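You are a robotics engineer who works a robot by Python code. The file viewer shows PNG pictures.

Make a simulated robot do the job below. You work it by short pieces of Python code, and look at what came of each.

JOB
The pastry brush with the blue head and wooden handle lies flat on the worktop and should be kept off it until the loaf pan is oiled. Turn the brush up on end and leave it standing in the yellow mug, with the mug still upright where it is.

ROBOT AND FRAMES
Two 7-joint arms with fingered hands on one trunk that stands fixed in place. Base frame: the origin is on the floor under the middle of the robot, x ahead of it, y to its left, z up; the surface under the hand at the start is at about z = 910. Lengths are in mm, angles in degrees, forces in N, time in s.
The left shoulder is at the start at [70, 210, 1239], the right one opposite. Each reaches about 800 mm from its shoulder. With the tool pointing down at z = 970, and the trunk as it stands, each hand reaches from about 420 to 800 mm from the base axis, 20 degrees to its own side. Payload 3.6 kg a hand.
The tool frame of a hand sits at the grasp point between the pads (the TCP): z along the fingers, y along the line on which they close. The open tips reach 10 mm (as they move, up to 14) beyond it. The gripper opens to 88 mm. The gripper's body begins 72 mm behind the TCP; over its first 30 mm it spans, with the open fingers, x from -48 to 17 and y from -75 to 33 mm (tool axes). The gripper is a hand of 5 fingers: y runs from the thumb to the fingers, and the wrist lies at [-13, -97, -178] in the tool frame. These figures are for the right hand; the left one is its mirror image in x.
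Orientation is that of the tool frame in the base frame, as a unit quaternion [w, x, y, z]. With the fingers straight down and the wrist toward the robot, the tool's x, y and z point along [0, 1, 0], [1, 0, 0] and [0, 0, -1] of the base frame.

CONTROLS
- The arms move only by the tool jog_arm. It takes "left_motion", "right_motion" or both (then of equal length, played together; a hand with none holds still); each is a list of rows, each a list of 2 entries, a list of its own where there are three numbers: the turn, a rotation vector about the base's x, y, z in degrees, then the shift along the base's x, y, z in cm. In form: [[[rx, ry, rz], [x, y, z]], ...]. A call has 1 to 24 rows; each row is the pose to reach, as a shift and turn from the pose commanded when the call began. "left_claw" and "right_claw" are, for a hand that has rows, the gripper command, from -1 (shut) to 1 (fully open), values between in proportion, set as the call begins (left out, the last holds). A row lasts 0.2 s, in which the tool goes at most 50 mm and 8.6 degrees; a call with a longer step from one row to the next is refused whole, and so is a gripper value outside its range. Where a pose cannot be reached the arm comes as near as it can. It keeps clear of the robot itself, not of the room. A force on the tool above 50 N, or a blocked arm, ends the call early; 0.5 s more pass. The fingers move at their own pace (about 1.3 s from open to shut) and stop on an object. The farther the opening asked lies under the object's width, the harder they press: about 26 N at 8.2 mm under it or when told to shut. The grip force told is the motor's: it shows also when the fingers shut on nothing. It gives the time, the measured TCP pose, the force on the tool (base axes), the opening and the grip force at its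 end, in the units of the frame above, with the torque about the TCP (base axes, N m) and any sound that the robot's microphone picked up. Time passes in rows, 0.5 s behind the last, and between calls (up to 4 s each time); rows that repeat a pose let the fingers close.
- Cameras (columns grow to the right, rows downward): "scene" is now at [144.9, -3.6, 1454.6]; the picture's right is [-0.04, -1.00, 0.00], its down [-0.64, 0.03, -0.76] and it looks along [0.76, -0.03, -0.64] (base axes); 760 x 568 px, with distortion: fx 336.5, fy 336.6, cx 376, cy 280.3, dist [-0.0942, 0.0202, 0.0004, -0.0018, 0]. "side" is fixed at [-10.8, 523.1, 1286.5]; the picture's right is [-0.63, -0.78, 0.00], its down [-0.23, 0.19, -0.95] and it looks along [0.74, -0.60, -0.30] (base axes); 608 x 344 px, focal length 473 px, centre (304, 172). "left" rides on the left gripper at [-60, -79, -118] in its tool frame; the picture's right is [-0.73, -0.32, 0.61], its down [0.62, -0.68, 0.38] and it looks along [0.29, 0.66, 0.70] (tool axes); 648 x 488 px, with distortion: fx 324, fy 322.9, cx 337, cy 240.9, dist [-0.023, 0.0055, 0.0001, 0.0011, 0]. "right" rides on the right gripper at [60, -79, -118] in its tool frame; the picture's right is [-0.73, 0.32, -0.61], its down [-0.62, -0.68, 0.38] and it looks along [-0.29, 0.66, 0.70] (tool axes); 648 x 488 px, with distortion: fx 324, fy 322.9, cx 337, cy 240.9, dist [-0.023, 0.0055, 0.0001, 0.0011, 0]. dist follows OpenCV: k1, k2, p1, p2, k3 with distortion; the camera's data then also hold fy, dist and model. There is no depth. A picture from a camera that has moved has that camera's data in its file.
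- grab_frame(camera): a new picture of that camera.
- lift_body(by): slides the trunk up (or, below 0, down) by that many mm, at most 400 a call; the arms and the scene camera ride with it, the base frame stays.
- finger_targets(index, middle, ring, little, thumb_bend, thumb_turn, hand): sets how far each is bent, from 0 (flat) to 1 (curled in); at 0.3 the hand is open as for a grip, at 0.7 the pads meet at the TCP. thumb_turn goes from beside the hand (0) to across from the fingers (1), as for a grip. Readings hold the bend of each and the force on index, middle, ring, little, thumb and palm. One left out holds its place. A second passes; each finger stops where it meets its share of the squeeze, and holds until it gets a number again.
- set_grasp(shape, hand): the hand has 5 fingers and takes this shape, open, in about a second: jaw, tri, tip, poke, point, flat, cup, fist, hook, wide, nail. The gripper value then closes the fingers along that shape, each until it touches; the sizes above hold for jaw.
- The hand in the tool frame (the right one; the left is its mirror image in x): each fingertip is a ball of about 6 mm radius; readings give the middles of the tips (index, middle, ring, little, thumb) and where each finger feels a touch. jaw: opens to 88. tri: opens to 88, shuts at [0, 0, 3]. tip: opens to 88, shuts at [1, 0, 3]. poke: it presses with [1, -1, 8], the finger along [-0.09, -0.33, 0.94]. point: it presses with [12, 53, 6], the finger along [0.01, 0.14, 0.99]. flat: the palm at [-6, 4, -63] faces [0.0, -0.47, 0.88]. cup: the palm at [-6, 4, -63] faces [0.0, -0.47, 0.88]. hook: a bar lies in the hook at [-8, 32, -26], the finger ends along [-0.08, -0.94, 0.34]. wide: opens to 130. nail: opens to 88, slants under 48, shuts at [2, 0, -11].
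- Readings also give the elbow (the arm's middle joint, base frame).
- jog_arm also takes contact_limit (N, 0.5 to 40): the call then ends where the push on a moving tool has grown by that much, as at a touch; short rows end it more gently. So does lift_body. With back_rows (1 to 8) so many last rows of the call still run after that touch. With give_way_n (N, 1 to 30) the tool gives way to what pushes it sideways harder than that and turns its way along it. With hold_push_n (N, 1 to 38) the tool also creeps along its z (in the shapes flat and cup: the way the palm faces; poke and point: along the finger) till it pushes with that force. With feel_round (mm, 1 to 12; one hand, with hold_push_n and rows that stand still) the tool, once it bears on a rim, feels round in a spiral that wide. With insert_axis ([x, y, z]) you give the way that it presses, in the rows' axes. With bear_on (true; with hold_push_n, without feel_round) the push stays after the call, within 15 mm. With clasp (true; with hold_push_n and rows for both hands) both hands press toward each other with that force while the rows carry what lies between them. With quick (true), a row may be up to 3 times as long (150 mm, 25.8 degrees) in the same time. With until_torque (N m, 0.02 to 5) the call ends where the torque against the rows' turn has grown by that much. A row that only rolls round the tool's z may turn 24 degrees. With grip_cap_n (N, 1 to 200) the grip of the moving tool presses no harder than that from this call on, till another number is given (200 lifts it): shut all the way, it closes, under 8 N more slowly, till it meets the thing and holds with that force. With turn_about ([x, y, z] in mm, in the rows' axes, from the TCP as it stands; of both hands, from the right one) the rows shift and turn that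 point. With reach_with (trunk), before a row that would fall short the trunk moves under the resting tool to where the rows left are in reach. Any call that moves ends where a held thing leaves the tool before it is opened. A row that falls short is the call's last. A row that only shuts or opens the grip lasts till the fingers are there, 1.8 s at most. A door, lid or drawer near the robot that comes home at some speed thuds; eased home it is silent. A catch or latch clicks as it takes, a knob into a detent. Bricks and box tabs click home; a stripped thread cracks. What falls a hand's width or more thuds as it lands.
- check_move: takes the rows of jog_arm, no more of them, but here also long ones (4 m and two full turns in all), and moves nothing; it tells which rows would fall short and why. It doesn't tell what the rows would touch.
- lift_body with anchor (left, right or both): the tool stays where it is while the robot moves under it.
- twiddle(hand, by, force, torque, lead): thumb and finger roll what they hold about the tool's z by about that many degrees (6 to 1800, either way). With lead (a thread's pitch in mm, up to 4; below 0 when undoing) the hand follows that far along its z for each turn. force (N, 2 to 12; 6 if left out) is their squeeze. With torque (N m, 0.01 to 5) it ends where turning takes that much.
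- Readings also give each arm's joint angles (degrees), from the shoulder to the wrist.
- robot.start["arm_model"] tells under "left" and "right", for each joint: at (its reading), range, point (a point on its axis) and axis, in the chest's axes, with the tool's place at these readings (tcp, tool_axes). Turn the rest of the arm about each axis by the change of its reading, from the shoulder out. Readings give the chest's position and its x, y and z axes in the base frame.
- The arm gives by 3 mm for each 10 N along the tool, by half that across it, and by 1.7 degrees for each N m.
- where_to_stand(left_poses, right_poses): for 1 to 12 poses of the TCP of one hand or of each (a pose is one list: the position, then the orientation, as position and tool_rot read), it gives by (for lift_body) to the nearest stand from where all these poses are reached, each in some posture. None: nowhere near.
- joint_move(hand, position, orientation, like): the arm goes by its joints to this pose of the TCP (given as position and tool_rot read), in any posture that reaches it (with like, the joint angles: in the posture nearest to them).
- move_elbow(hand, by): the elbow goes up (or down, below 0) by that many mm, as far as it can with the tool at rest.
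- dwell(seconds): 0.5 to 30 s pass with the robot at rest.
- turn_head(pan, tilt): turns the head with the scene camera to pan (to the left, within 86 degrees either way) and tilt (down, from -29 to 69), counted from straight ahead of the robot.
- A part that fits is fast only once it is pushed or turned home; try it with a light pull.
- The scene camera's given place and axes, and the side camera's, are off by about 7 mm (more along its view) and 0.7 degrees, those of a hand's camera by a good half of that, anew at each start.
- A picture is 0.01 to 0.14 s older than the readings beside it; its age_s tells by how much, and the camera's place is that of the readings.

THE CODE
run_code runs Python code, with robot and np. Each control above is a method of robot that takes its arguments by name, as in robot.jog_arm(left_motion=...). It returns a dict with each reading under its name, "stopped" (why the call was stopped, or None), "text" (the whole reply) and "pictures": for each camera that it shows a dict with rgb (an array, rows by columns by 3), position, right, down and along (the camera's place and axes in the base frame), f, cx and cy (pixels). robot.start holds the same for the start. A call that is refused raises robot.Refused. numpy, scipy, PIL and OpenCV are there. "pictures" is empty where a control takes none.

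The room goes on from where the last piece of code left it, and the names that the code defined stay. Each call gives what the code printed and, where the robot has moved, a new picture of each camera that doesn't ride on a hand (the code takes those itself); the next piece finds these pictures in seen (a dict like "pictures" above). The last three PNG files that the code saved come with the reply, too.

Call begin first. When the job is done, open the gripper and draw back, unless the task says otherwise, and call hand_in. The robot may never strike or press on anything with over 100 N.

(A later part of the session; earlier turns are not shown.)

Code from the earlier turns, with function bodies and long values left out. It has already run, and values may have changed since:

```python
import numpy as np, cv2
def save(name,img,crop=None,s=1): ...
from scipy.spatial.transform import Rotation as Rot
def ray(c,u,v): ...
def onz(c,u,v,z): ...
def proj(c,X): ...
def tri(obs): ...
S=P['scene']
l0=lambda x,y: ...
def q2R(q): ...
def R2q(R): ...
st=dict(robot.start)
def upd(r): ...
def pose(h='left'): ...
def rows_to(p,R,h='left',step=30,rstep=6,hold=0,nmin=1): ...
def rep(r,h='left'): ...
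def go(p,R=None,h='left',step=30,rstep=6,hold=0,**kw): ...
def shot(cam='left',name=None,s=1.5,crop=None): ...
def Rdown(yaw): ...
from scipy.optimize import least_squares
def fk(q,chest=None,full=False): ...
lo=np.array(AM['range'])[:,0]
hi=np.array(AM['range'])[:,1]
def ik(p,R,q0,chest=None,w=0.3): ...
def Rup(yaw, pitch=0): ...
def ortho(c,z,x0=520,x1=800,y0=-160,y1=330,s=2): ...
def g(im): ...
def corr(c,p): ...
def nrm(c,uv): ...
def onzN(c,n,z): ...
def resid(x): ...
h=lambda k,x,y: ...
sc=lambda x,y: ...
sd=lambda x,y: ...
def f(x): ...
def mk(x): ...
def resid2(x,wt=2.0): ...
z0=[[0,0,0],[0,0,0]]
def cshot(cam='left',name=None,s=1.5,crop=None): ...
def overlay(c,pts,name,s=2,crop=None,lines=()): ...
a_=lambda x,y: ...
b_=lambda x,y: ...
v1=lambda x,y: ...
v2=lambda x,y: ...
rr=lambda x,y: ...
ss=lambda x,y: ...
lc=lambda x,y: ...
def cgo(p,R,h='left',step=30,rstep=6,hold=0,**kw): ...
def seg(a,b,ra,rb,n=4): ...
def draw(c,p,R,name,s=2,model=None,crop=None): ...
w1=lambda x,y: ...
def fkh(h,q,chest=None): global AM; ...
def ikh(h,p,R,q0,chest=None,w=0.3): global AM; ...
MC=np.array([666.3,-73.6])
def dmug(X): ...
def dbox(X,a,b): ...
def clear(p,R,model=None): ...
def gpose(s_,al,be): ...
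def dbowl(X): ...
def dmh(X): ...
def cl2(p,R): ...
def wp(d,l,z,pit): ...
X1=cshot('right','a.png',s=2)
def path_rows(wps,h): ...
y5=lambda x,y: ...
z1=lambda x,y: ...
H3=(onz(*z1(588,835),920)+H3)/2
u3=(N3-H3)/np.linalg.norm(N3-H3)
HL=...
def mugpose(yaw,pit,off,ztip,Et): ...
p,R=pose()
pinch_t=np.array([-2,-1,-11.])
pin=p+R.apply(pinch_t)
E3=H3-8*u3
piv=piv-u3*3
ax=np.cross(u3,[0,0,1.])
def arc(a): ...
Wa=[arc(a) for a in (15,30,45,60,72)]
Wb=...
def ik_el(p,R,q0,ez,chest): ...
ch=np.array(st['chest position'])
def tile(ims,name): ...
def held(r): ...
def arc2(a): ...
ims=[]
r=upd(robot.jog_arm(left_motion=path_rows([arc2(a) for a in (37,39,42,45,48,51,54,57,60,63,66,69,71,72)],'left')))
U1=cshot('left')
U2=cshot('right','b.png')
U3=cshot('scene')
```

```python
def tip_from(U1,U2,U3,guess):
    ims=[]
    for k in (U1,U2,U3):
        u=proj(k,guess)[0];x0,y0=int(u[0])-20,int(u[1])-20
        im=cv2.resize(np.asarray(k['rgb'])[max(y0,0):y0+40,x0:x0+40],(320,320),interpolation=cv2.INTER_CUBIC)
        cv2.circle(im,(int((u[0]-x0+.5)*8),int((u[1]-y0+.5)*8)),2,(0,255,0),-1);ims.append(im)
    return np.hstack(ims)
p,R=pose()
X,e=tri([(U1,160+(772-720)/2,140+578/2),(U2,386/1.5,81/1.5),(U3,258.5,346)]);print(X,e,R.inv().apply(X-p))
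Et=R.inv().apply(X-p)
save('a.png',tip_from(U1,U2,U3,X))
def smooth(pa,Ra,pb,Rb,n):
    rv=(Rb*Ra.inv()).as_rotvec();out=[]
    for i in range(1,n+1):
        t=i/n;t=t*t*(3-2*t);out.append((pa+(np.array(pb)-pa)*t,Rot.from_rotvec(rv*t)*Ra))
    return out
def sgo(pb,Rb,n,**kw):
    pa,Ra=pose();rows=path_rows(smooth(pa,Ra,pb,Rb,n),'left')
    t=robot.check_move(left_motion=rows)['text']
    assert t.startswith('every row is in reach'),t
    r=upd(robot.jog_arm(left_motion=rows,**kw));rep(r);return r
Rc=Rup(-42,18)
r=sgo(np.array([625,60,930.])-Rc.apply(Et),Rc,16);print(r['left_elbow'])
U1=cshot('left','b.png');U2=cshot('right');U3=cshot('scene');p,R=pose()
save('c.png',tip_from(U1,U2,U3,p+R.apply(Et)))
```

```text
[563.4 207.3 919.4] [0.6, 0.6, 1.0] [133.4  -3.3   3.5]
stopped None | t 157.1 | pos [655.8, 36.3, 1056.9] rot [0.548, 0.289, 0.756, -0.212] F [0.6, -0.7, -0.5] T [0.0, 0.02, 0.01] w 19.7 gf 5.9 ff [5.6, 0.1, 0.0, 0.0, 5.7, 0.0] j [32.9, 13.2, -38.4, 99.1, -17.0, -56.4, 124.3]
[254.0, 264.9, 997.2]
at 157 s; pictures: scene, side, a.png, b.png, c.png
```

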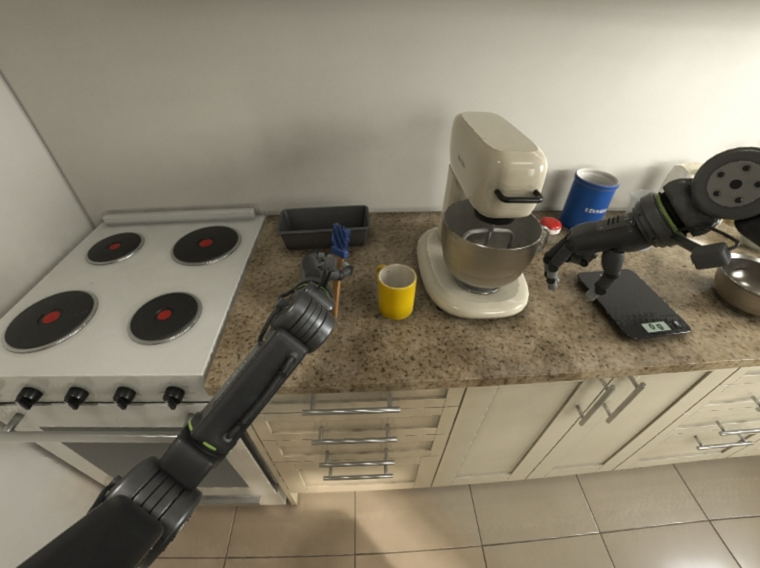

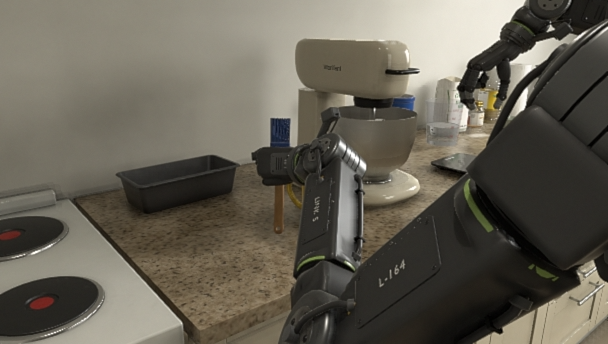

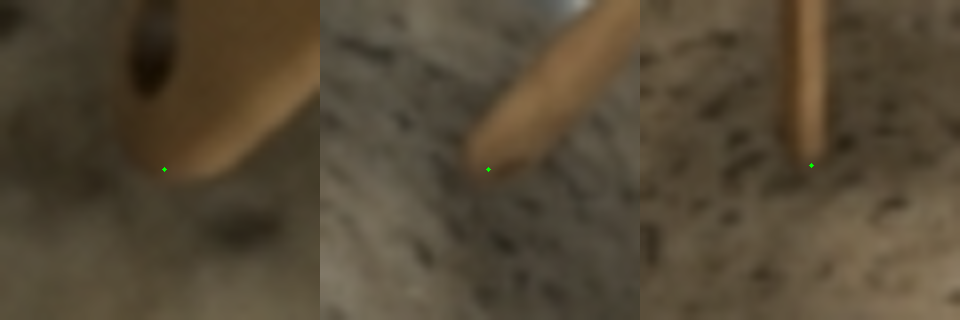

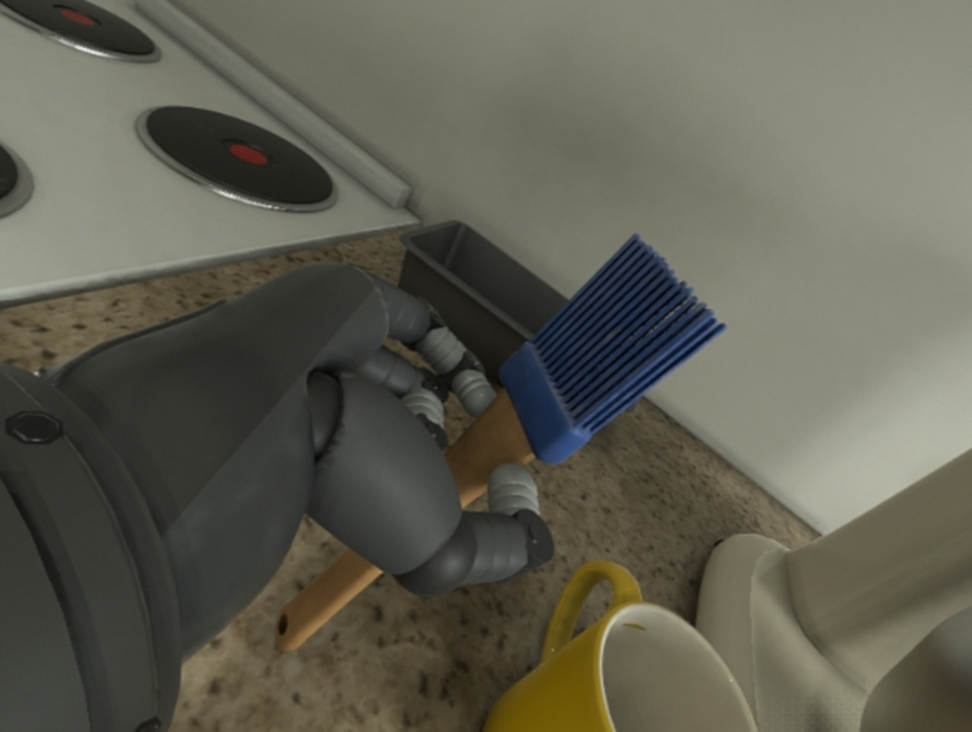

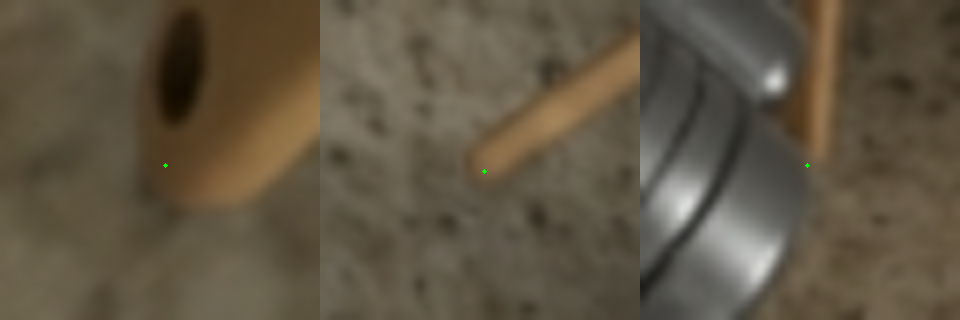

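```python
x1=lambda x,y:(X1,(x+.5)/2-.5,(y+.5)/2-.5)
bpts=[x1(277,660),x1(130,550),x1(100,807),x1(240,585),x1(220,760),v2(1100,450),v2(1040,485),v2(1170,470)]
s=least_squares(lambda x:[np.linalg.norm(onz(*o,x[0])[:2]-MC)-x[1] for o in bpts],[916,32]);print('inner bottom z, r',s.x,s.fun)
Et=np.array([135,-4.5,5.5]);YW=-40
def bl(p,R):
    a=p+R.apply(Et);b=p+R.apply(pinch_t);d=(b-a)/np.linalg.norm(b-a)
    pts=np.array([a+d*t for t in np.linspace(5,140,40)]);top=a+d*207
    return round(np.degrees(np.arccos(d[2])),1),round((dmug(pts)-5).min(),1),round(float(dbowl(top[None])[0]),1)
for pit,off,zt in ((18,-3,1025),(20,-10,970),(22,-20,925),(22,-22,916),(30,-24,916),(35,-25,916),(38,-25,916)):
    q,Q=mugpose(YW,pit,off,zt,Et);print(pit,off,zt,q,clear(q,Q,HL),bl(q,Q),ik(q,Q,np.array(st['left_joint angles']))[0])
p,R=pose()
r=sgo(p+[3,-10,98],R,10);assert held(r)
r=sgo(*mugpose(YW,18,-3,1025,Et),12)
U1=cshot('left');U2=cshot('right');U3=cshot('scene');p,R=pose()
circ=[[MC[0]+39*np.cos(t),MC[1]+39*np.sin(t),1005.5] for t in np.linspace(0,6.29,40)]
T=p+R.apply(Et)
overlay(U1,[T],'a.png',lines=[circ,[T,[T[0],T[1],1005]]]);overlay(U2,[T],'b.png',s=4,crop=(260,60,440,260),lines=[circ,[T,[T[0],T[1],1005]]])
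```

```text
inner bottom z, r [920.7  32.4] [ 0.2  0.7  0.7 -0.8 -0.1  0.5  0.8 -2. ]
18 -3 1025 [ 694.8  -91.7 1155.1] [116.3, 87.6, 92.3, 113.8] (np.float64(11.2), np.float64(35.3), 150.9) [ 56.1  -5.3 -47.8  76.7 -18.3 -66.8 131.1]
20 -10 970 [ 692.9  -90.1 1098.7] [61.5, 67.6, 94.2, 121.5] (np.float64(13.2), np.float64(20.6), 106.6) [ 54.3  -2.3 -54.5  74.6 -18.4 -64.7 137.7]
22 -20 925 [ 688.7  -86.5 1052.2] [16.4, 74.7, 111.0, 124.9] (np.float64(15.2), np.float64(10.8), 84.4) [ 49.6  -2.5 -54.1  72.6 -22.  -61.7 138.2]
22 -22 916 [ 687.2  -85.2 1043.2] [7.3, 77.1, 116.6, 128.3] (np.float64(15.2), np.float64(8.8), 83.5) [ 48.5  -2.5 -53.9  72.5 -23.2 -60.9 138.7]
30 -24 916 [ 698.9  -95.1 1035.7] [7.4, 63.2, 94.7, 101.9] (np.float64(23.2), np.float64(7.5), 64.2) [ 55.3  -4.8 -57.9  64.7 -13.9 -64.2 134.8]
35 -25 916 [ 705.9 -101.  1029.7] [5.9, 55.0, 75.9, 86.9] (np.float64(28.2), np.float64(5.0), 53.8) [ 61.6  -6.  -64.4  58.3  -5.  -65.3 135.2]
38 -25 916 [ 710.4 -104.7 1025.8] [4.0, 49.9, 64.4, 78.5] (np.float64(31.2), np.float64(-0.6), 48.5) [ 66.4  -7.1 -70.8  53.4   2.5 -65.1 136.4]
stopped None | t 159.4 | pos [658.4, 26.1, 1154.6] rot [0.548, 0.289, 0.756, -0.212] F [1.4, -0.4, -0.6] T [0.0, -0.03, 0.04] w 19.7 gf 5.7 ff [5.5, 0.0, 0.1, 0.0, 5.6, 0.1] j [43.8, 10.5, -36.7, 102.9, -8.8, -69.3, 117.5]
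stopped None | t 162.2 | pos [695.2, -91.2, 1153.8] rot [0.553, 0.277, 0.759, -0.201] F [0.3, 0.3, -0.7] T [-0.02, 0.01, -0.04] w 19.7 gf 5.6 ff [5.6, 0.0, 0.0, 0.1, 5.7, 0.0] j [59.8, -1.8, -54.5, 77.7, -14.3, -68.9, 136.7]
at 162 s; pictures: scene, side, a.png, b.png
```

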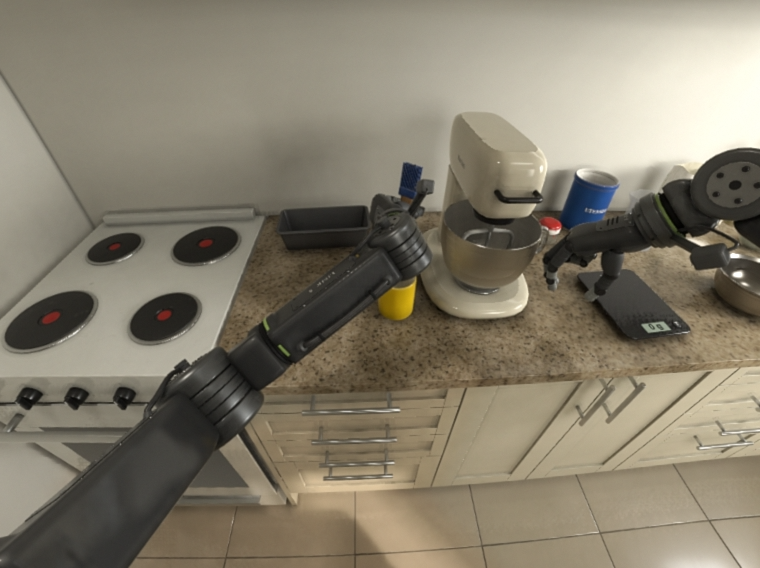

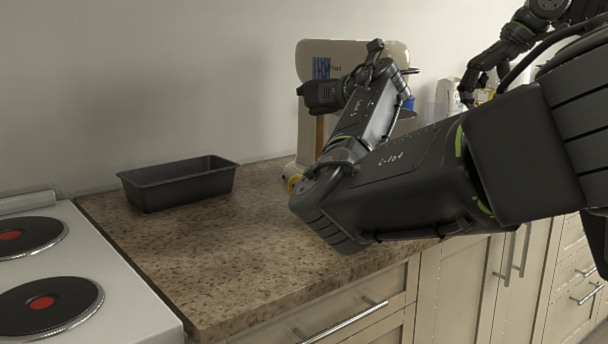

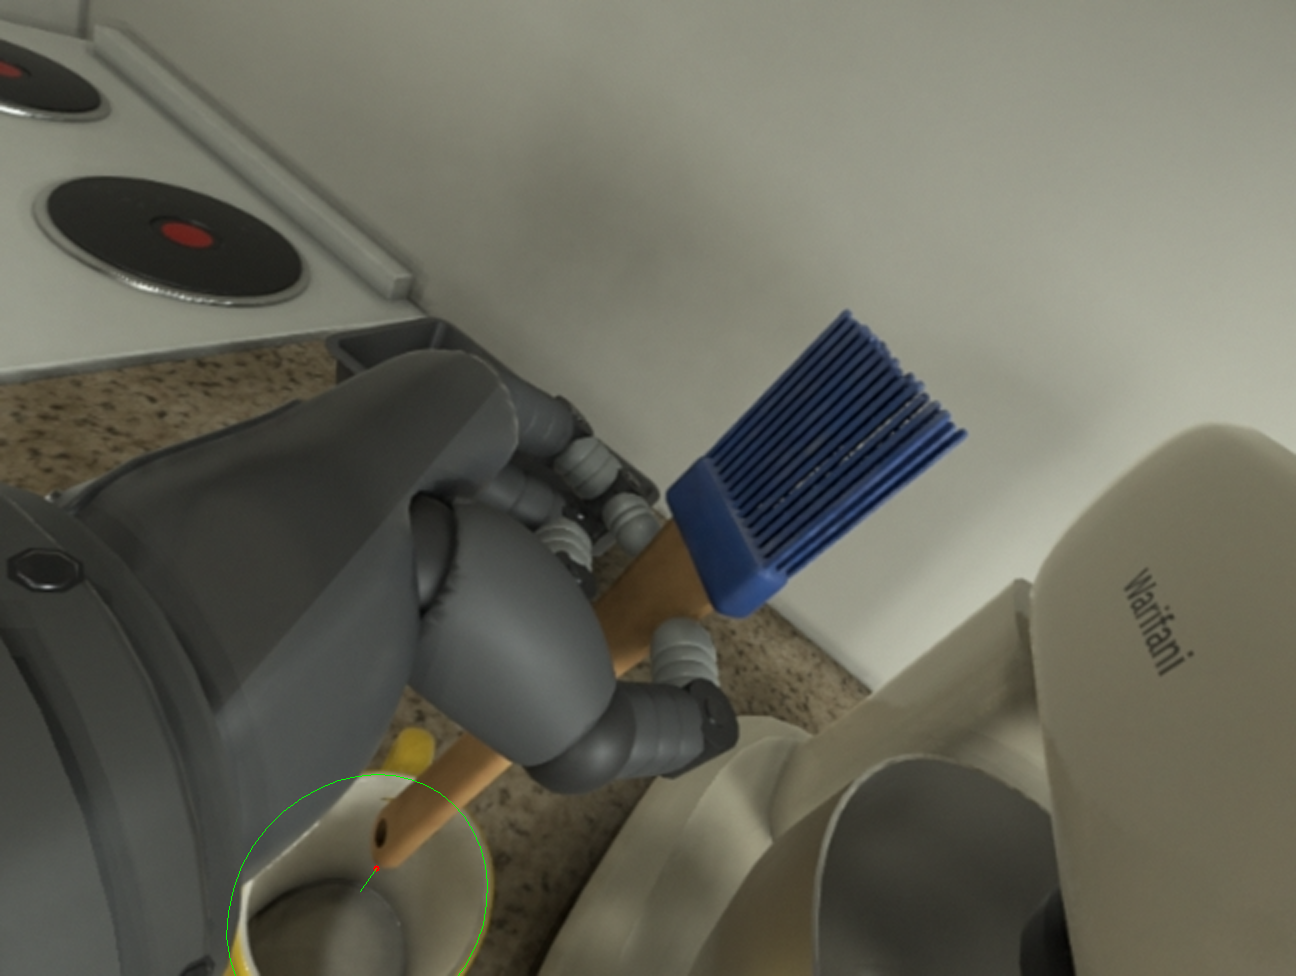

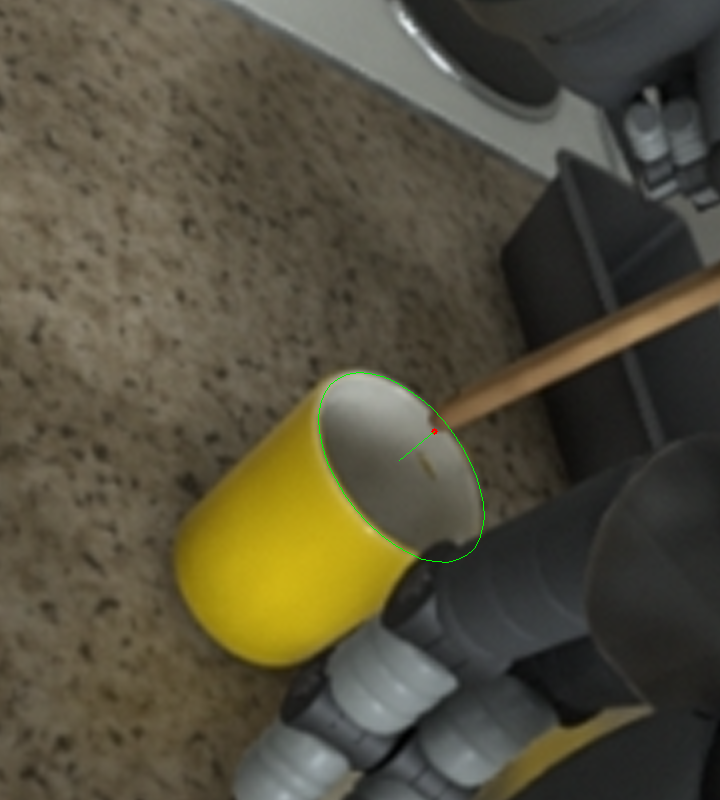

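```python
r=sgo(*mugpose(YW,22,-9,970,Et),8);assert held(r) and r['stopped'] is None
r=sgo(*mugpose(YW,33,-22,928,Et),12);print(r['left_elbow'])
U1=cshot('left');U2=cshot('right');p,R=pose();T=p+R.apply(Et);print(T,bl(p,R),clear(p,R,HL))
overlay(U1,[T],'a.png',lines=[circ]);overlay(U2,[T],'b.png',s=4,crop=(260,60,460,260),lines=[circ])
```

```text
stopped None | t 164.1 | pos [696.2, -94.0, 1097.9] rot [0.526, 0.284, 0.778, -0.191] F [-0.4, 1.4, -0.4] T [-0.02, 0.0, 0.0] w 19.7 gf 5.5 ff [5.5, 0.0, 0.0, 0.0, 5.6, 0.1] j [58.6, -1.1, -59.6, 73.6, -13.4, -67.1, 140.0]
stopped None | t 167.0 | pos [705.9, -100.0, 1044.9] rot [0.446, 0.301, 0.828, -0.16] F [0.4, -0.2, -0.9] T [0.02, -0.04, 0.0] w 19.7 gf 5.7 ff [5.6, 0.0, 0.1, 0.1, 5.6, 0.0] j [70.3, -2.1, -78.5, 61.7, 5.6, -67.1, 145.4]
[359.1, 171.4, 1138.3]
[649.7 -58.4 929.2] (np.float64(26.6), np.float64(9.2), 57.9) [18.5, 55.0, 79.5, 87.3]
at 167 s; pictures: scene, side, a.png, b.png
```

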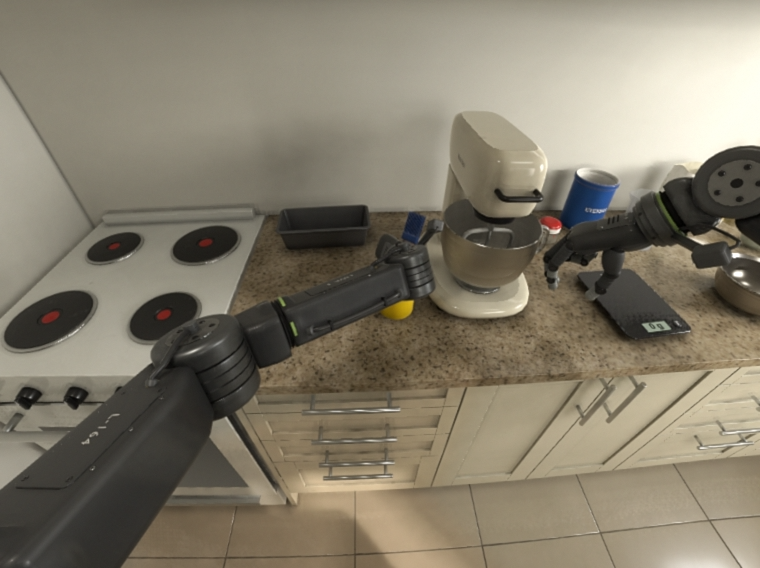

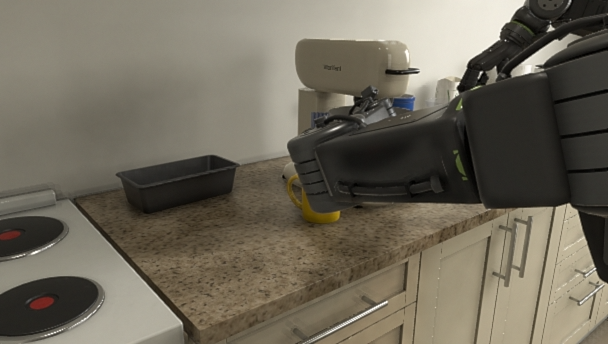

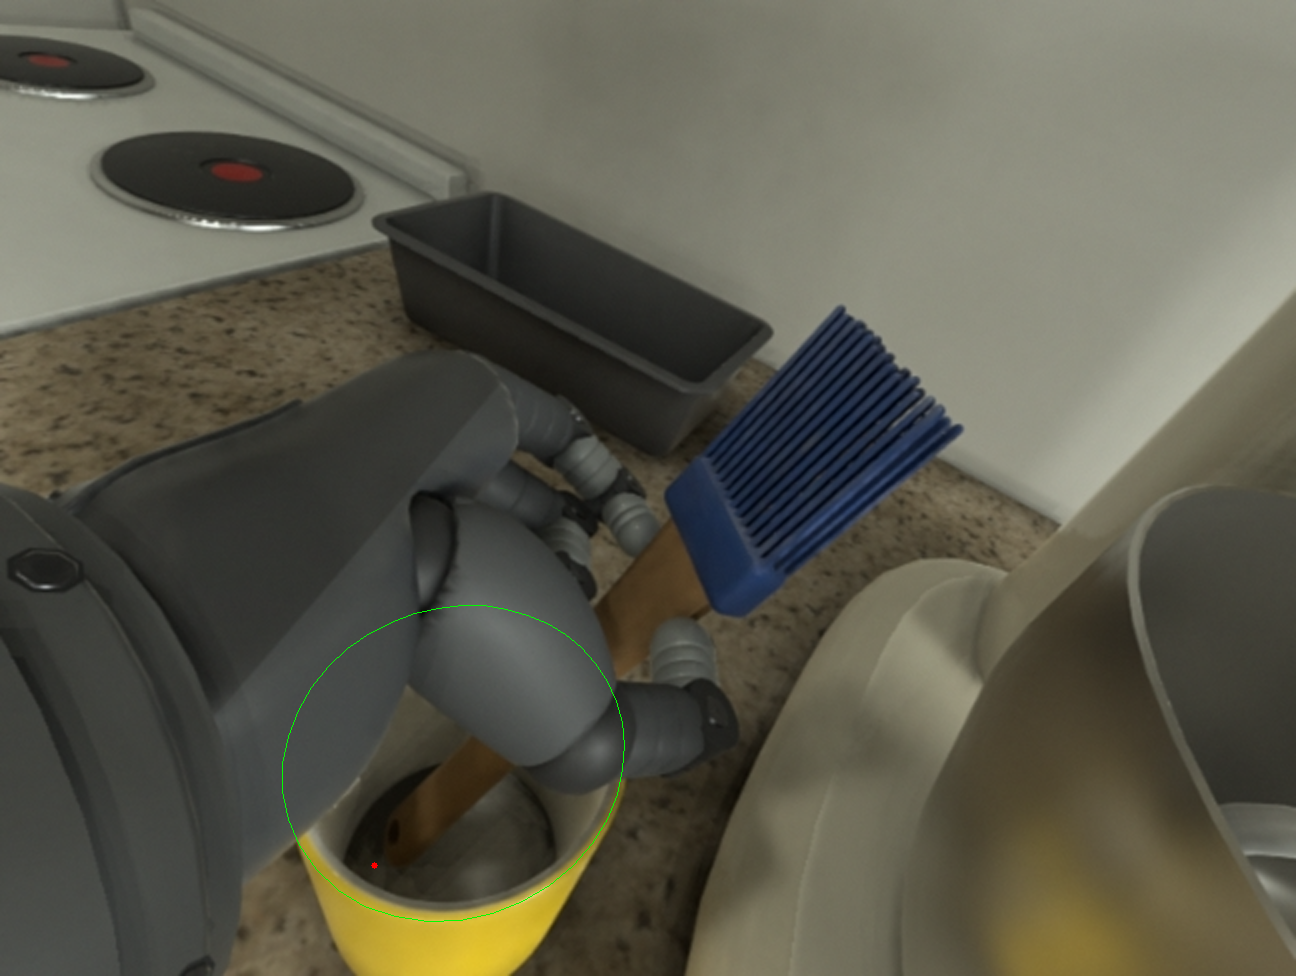

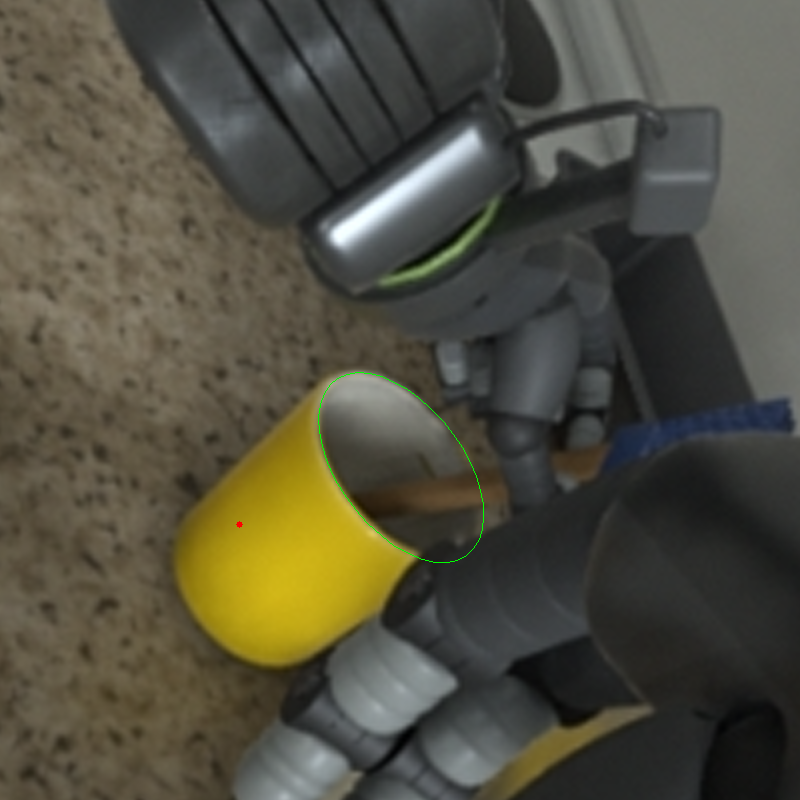

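```python
dl=np.array([np.cos(np.radians(YW)),np.sin(np.radians(YW)),0])
p,R=pose()
r=go(p+[0,0,-11]-dl*1,R,step=1,contact_limit=1.8,hold=2)
U1=cshot('left');U2=cshot('right');p,R=pose();T=p+R.apply(Et);print(T,bl(p,R),clear(p,R,HL))
cb=[[MC[0]+32.4*np.cos(t),MC[1]+32.4*np.sin(t),920.7] for t in np.linspace(0,6.29,40)]
overlay(U1,[T],'a.png',s=3,crop=(120,140,520,488),lines=[cb]);overlay(U2,[T],'b.png',s=4,crop=(260,60,460,260))
```

```text
stopped None | t 169.9 | pos [706.1, -99.1, 1033.3] rot [0.447, 0.302, 0.827, -0.16] F [0.2, -0.8, -0.1] T [-0.01, 0.01, 0.02] w 19.7 gf 5.8 ff [5.6, 0.0, 0.1, 0.0, 5.6, 0.1] j [71.2, -1.8, -82.4, 61.2, 7.1, -66.0, 148.5]
[650.3 -57.4 917.5] (np.float64(26.5), np.float64(6.4), 56.8) [7.2, 56.7, 80.5, 90.5]
at 170 s; pictures: scene, side, a.png, b.png
```

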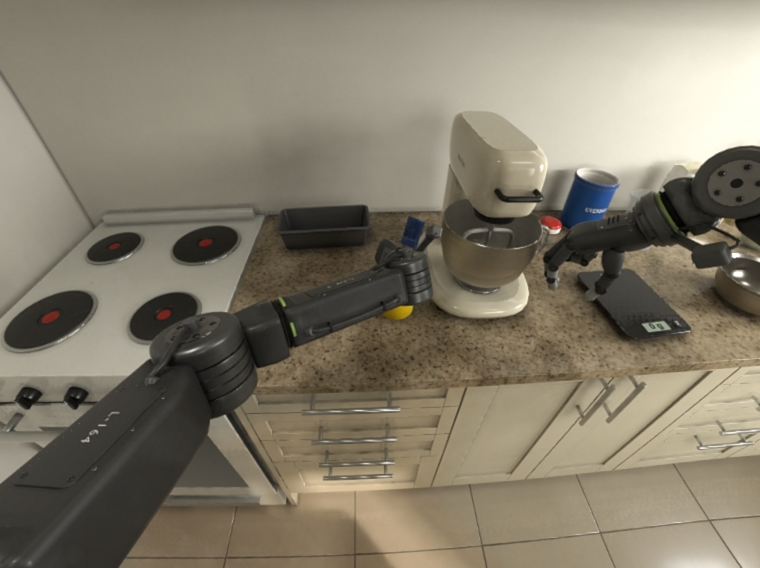

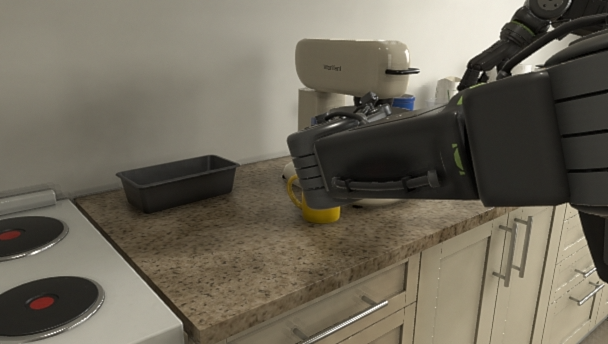

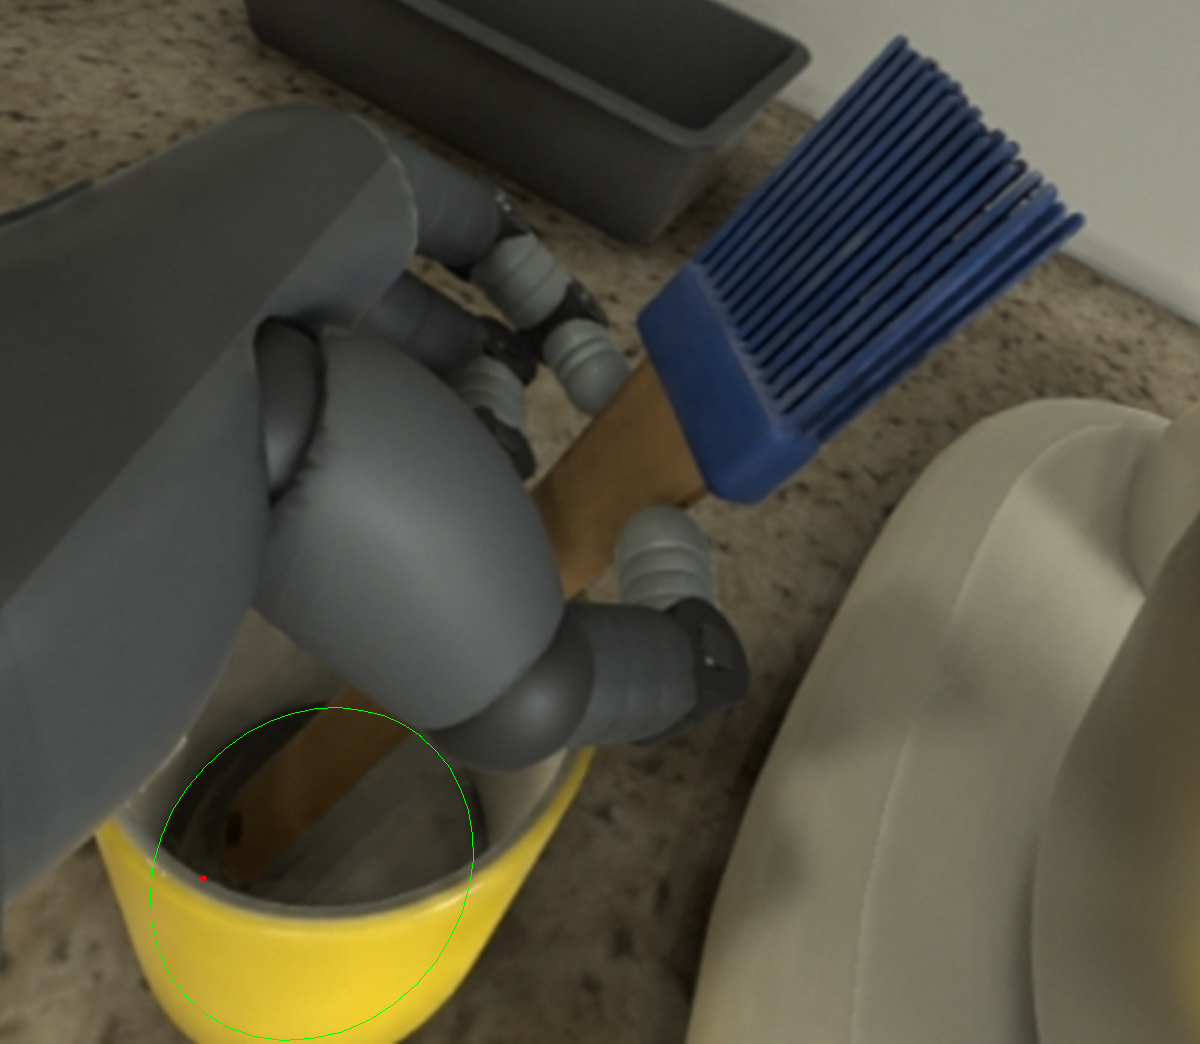

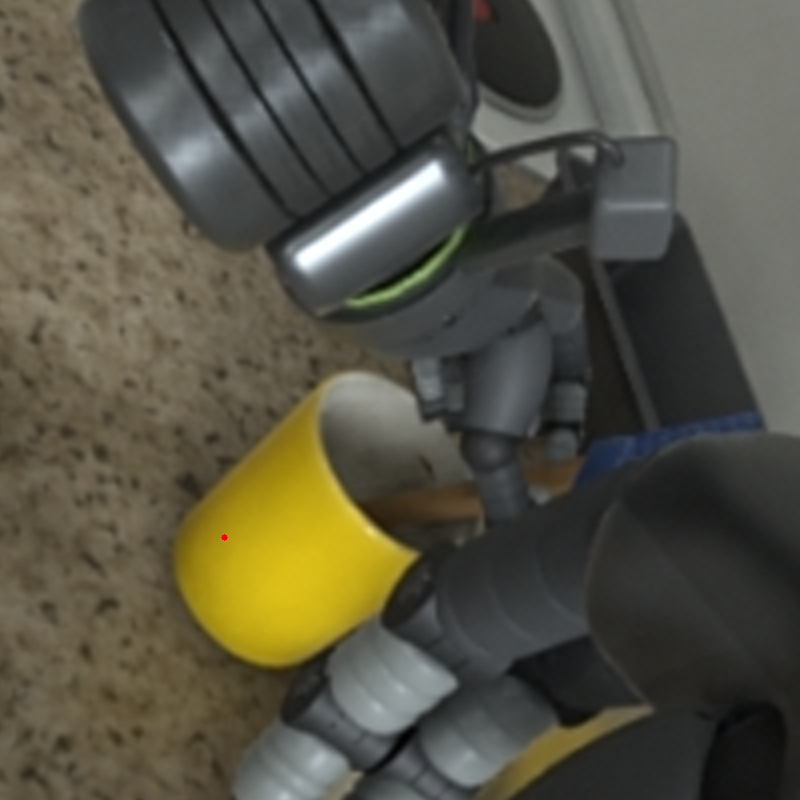

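```python
p,R=pose()
r=go(p+[0,0,-3]+dl*5,R,step=0.8,contact_limit=1.8,hold=3)
U1=cshot('left');U2=cshot('right');p,R=pose();T=p+R.apply(Et);print(T,bl(p,R),clear(p,R,HL))
overlay(U1,[T],'a.png',s=3,crop=(120,140,520,488));overlay(U2,[T],'b.png',s=4,crop=(260,60,460,260))
```

```text
stopped None | t 172.3 | pos [709.5, -102.8, 1030.1] rot [0.447, 0.302, 0.827, -0.16] F [0.6, 0.0, 1.1] T [0.04, -0.02, -0.02] w 19.7 gf 6.7 ff [5.8, 0.0, 0.1, 0.1, 5.8, 0.1] j [71.1, -3.1, -82.3, 58.7, 6.8, -64.9, 148.4]
[653.7 -61.1 914.3] (np.float64(26.5), np.float64(0.7), 53.1) [4.3, 52.4, 75.6, 87.3]
at 172 s; pictures: scene, side, a.png, b.png
```

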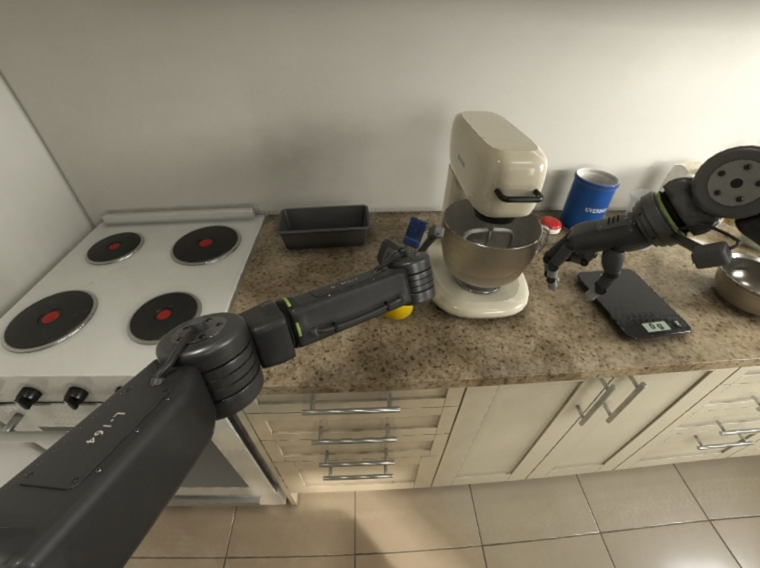

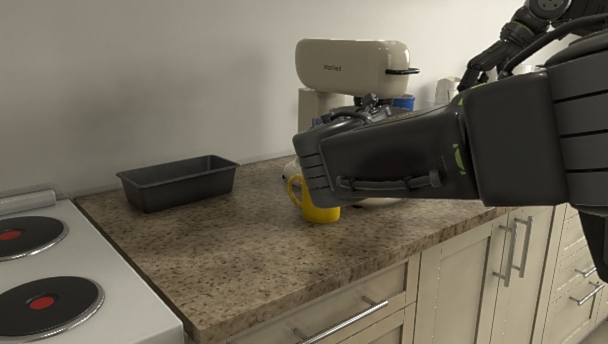

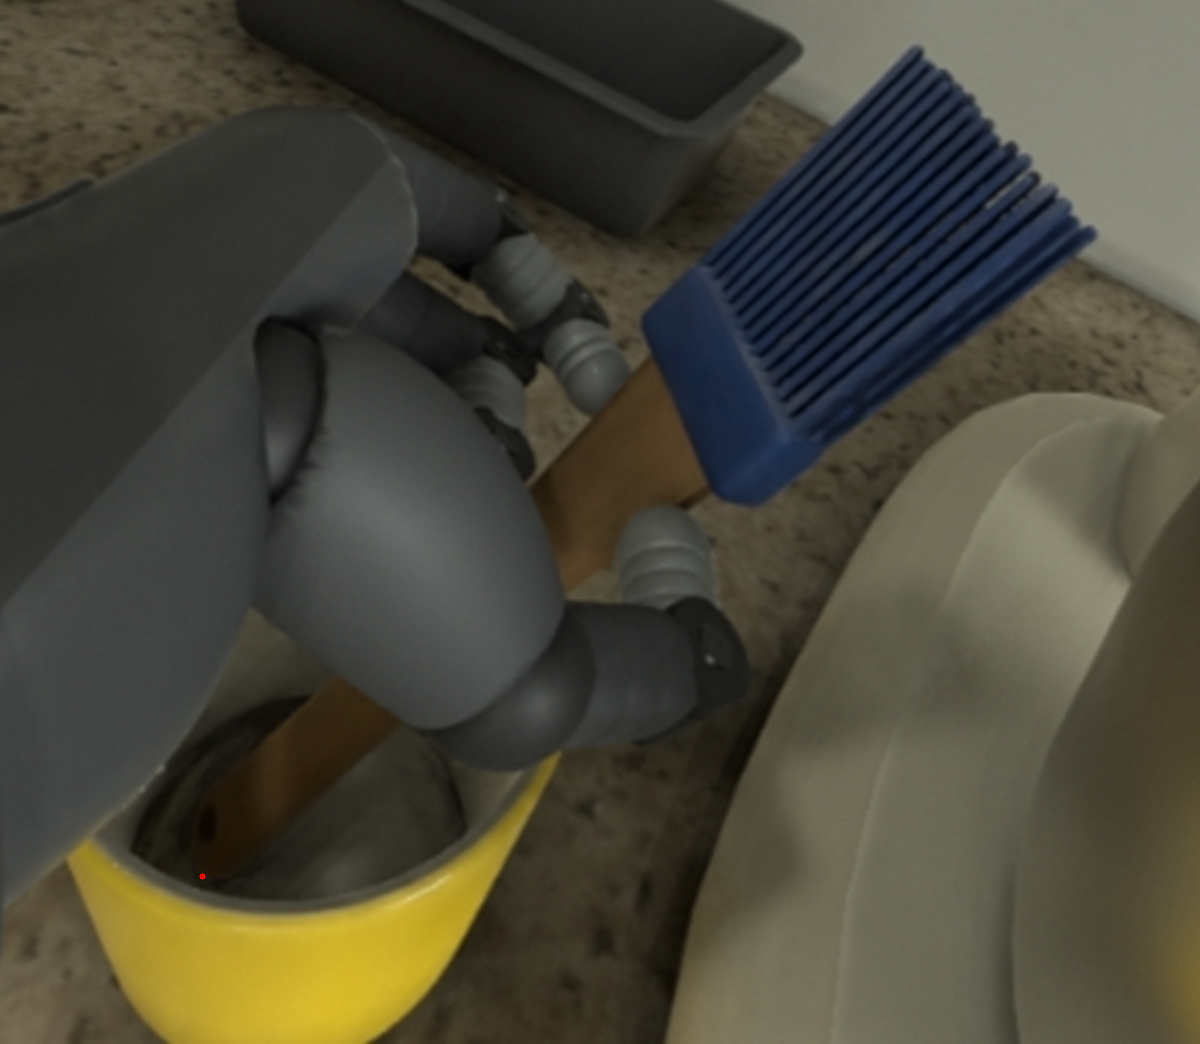

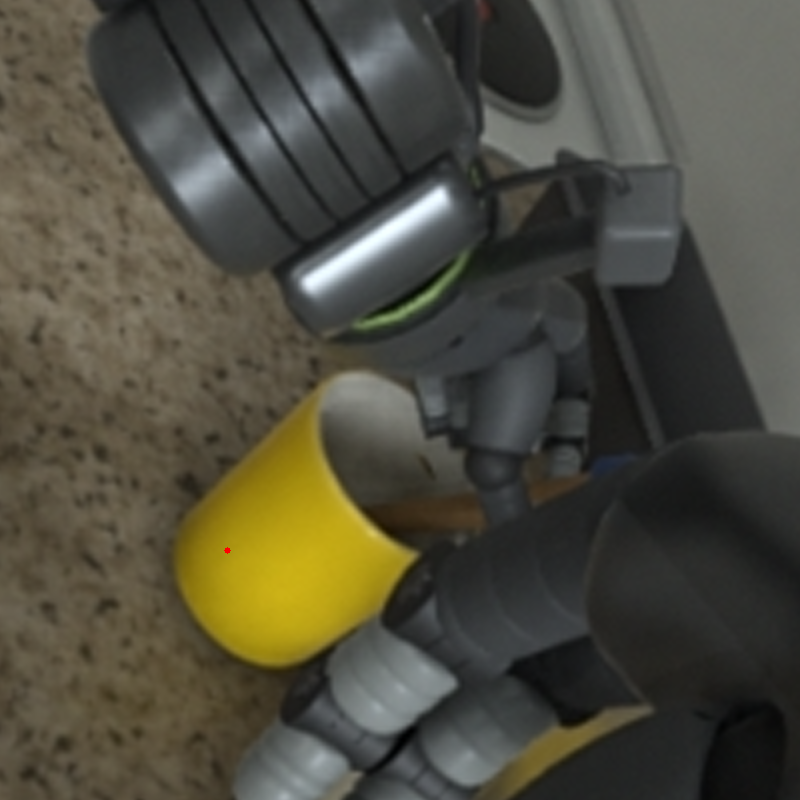

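```python
r=upd(robot.jog_arm(left_motion=[z0]*3,left_claw=28/44-1));rep(r)
r=upd(robot.jog_arm(left_motion=[z0]*5,left_claw=44/44-1));rep(r);print([l for l in r['text'].split('\n') if 'heard' in l],r['left_fingertips'])
U1=cshot('left','a.png',s=3,crop=(120,140,520,488));U2=cshot('right','b.png',s=4,crop=(260,60,460,260))
```

```text
stopped None | t 174.0 | pos [709.4, -102.9, 1030.2] rot [0.447, 0.302, 0.827, -0.16] F [0.4, -0.3, 0.2] T [0.02, 0.01, -0.01] w 27.2 gf 0.1 ff [0.0, 0.1, 0.0, 0.1, 0.0, 0.1] j [71.1, -3.1, -82.3, 58.8, 6.8, -64.9, 148.4]
stopped None | t 175.6 | pos [709.4, -102.9, 1030.2] rot [0.447, 0.302, 0.827, -0.16] F [0.7, -0.3, -0.1] T [-0.04, -0.01, 0.0] w 42.4 gf 0.0 ff [0.0, 0.0, 0.0, 0.0, 0.0, 0.0] j [71.1, -3.1, -82.3, 58.8, 6.8, -64.9, 148.4]
[] [[0.4, 27.8, -10.5], [6.8, -2.8, -39.3], [20.8, -6.0, -47.5], [29.9, -7.4, -51.9], [0.5, -27.7, -11.4]]
at 176 s; pictures: scene, side, a.png, b.png
```

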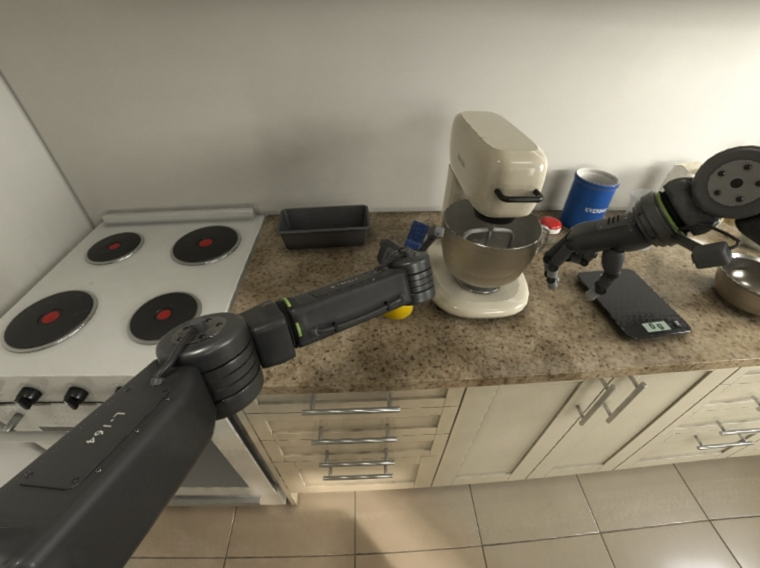

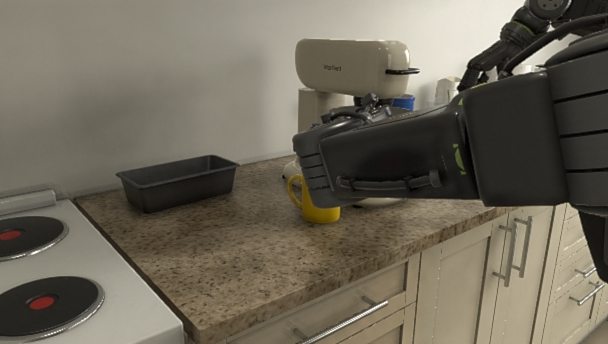

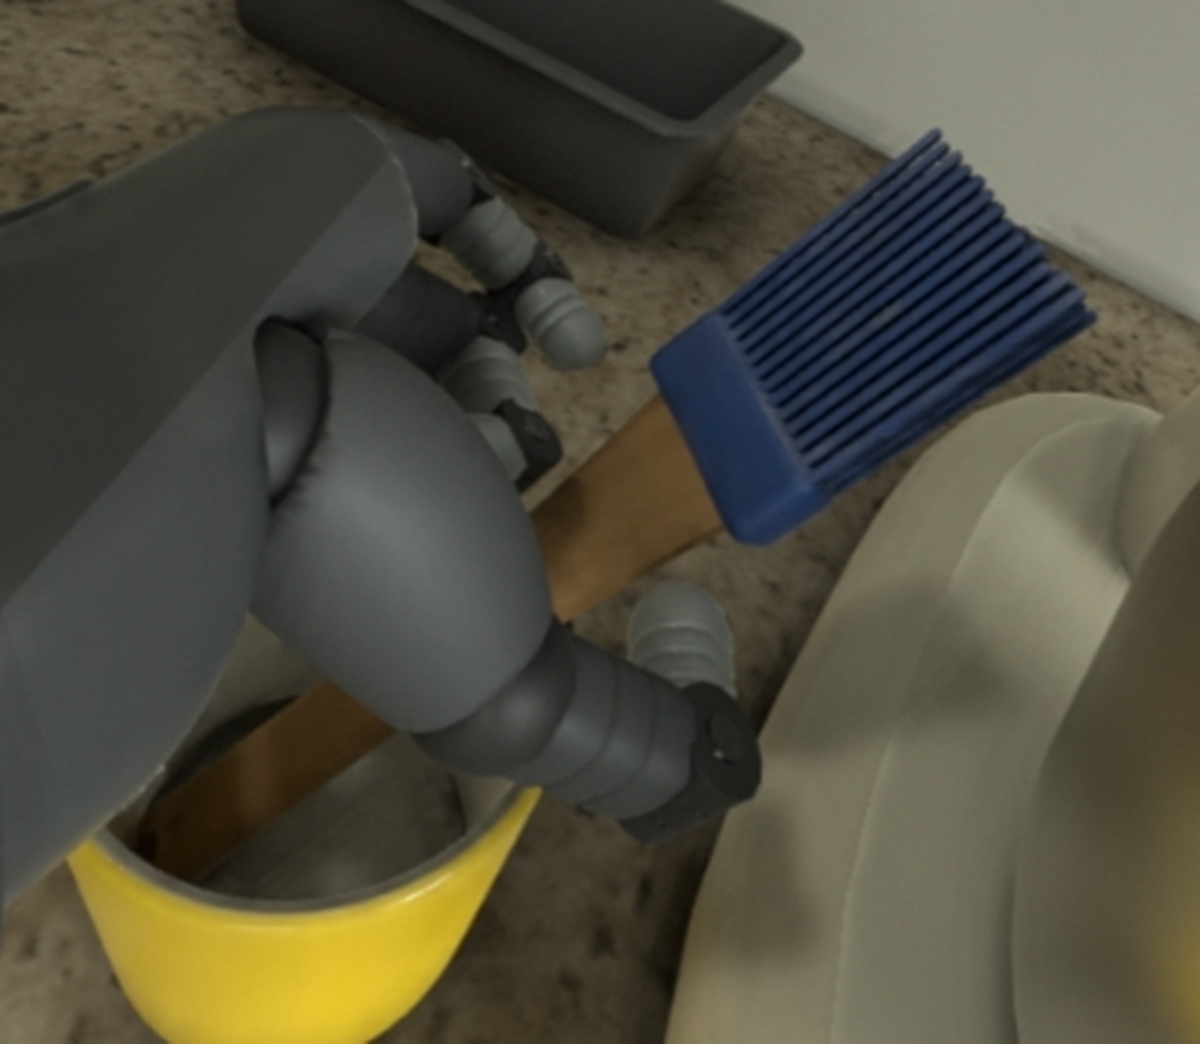

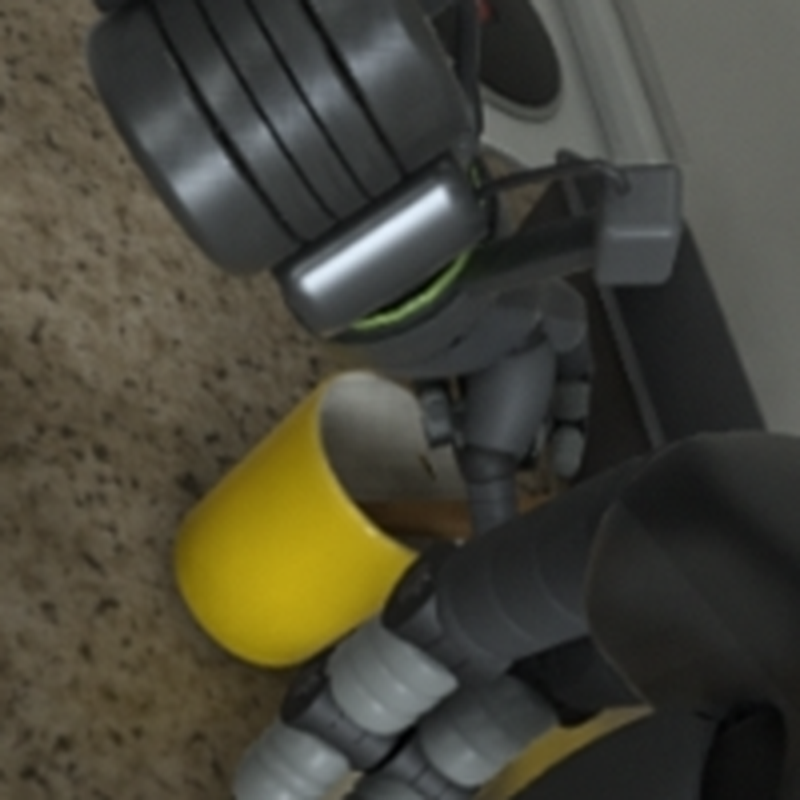

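```python
p,R=pose()
r=sgo(p-R.apply([0,0,70])+[0,0,6],R,14)
U1=cshot('left')
r=sgo([560,190,1150],Rup(-55,55),16)
r=upd(robot.set_grasp(shape='jaw',hand='left'))
r=upd(robot.set_grasp(shape='jaw',hand='right'))
r=cgo([450,-310,1220],Rdown(45),h='right')
F0=cshot('scene')
r=upd(robot.dwell(seconds=8));print([l for l in r['text'].split('\n') if 'heard' in l],r['left_gripper_width'],r['right_gripper_width'])
F1=cshot('scene');F2=cshot('left','b.png');F3=cshot('right');F4=cshot('side')
overlay(F3,[],'c.png',s=4,crop=(200,100,420,300),lines=[circ])
save('a.png',np.hstack([cv2.resize(np.asarray(k['rgb'])[200:340,340:480],None,fx=3,fy=3,interpolation=cv2.INTER_CUBIC) for k in (S,F0,F1)]))
```

```text
stopped None | t 178.8 | pos [663.1, -65.7, 1074.5] rot [0.447, 0.302, 0.827, -0.16] F [-0.8, -0.4, 0.5] T [0.01, 0.0, 0.03] w 42.7 gf 0.1 ff [0.1, 0.1, 0.0, 0.1, 0.0, 0.1] j [72.0, 9.0, -80.2, 83.7, 9.1, -78.3, 147.3]
stopped None | t 182.3 | pos [562.2, 191.1, 1151.5] rot [0.268, 0.439, 0.846, -0.14] F [0.2, 0.3, 0.8] T [0.01, 0.01, 0.0] w 42.7 gf 0.1 ff [0.0, 0.0, 0.0, 0.1, 0.1, 0.0] j [92.0, 60.7, -83.4, 120.6, 52.2, -71.0, 112.4]
stopped None | t 186.7 | pos [450.5, -307.8, 1220.5] rot [-0.001, 0.381, 0.924, -0.001] F [0.1, -0.4, 0.1] T [-0.01, -0.03, 0.01] w 85.6 gf 0.1 ff [0.1, 0.0, 0.1, 0.0, 0.1, 0.1] j [98.5, 78.2, -70.0, 109.1, 108.6, -79.7, -10.4]
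[] 81.0 85.6
at 198 s; pictures: scene, side, b.png, c.png, a.png
```

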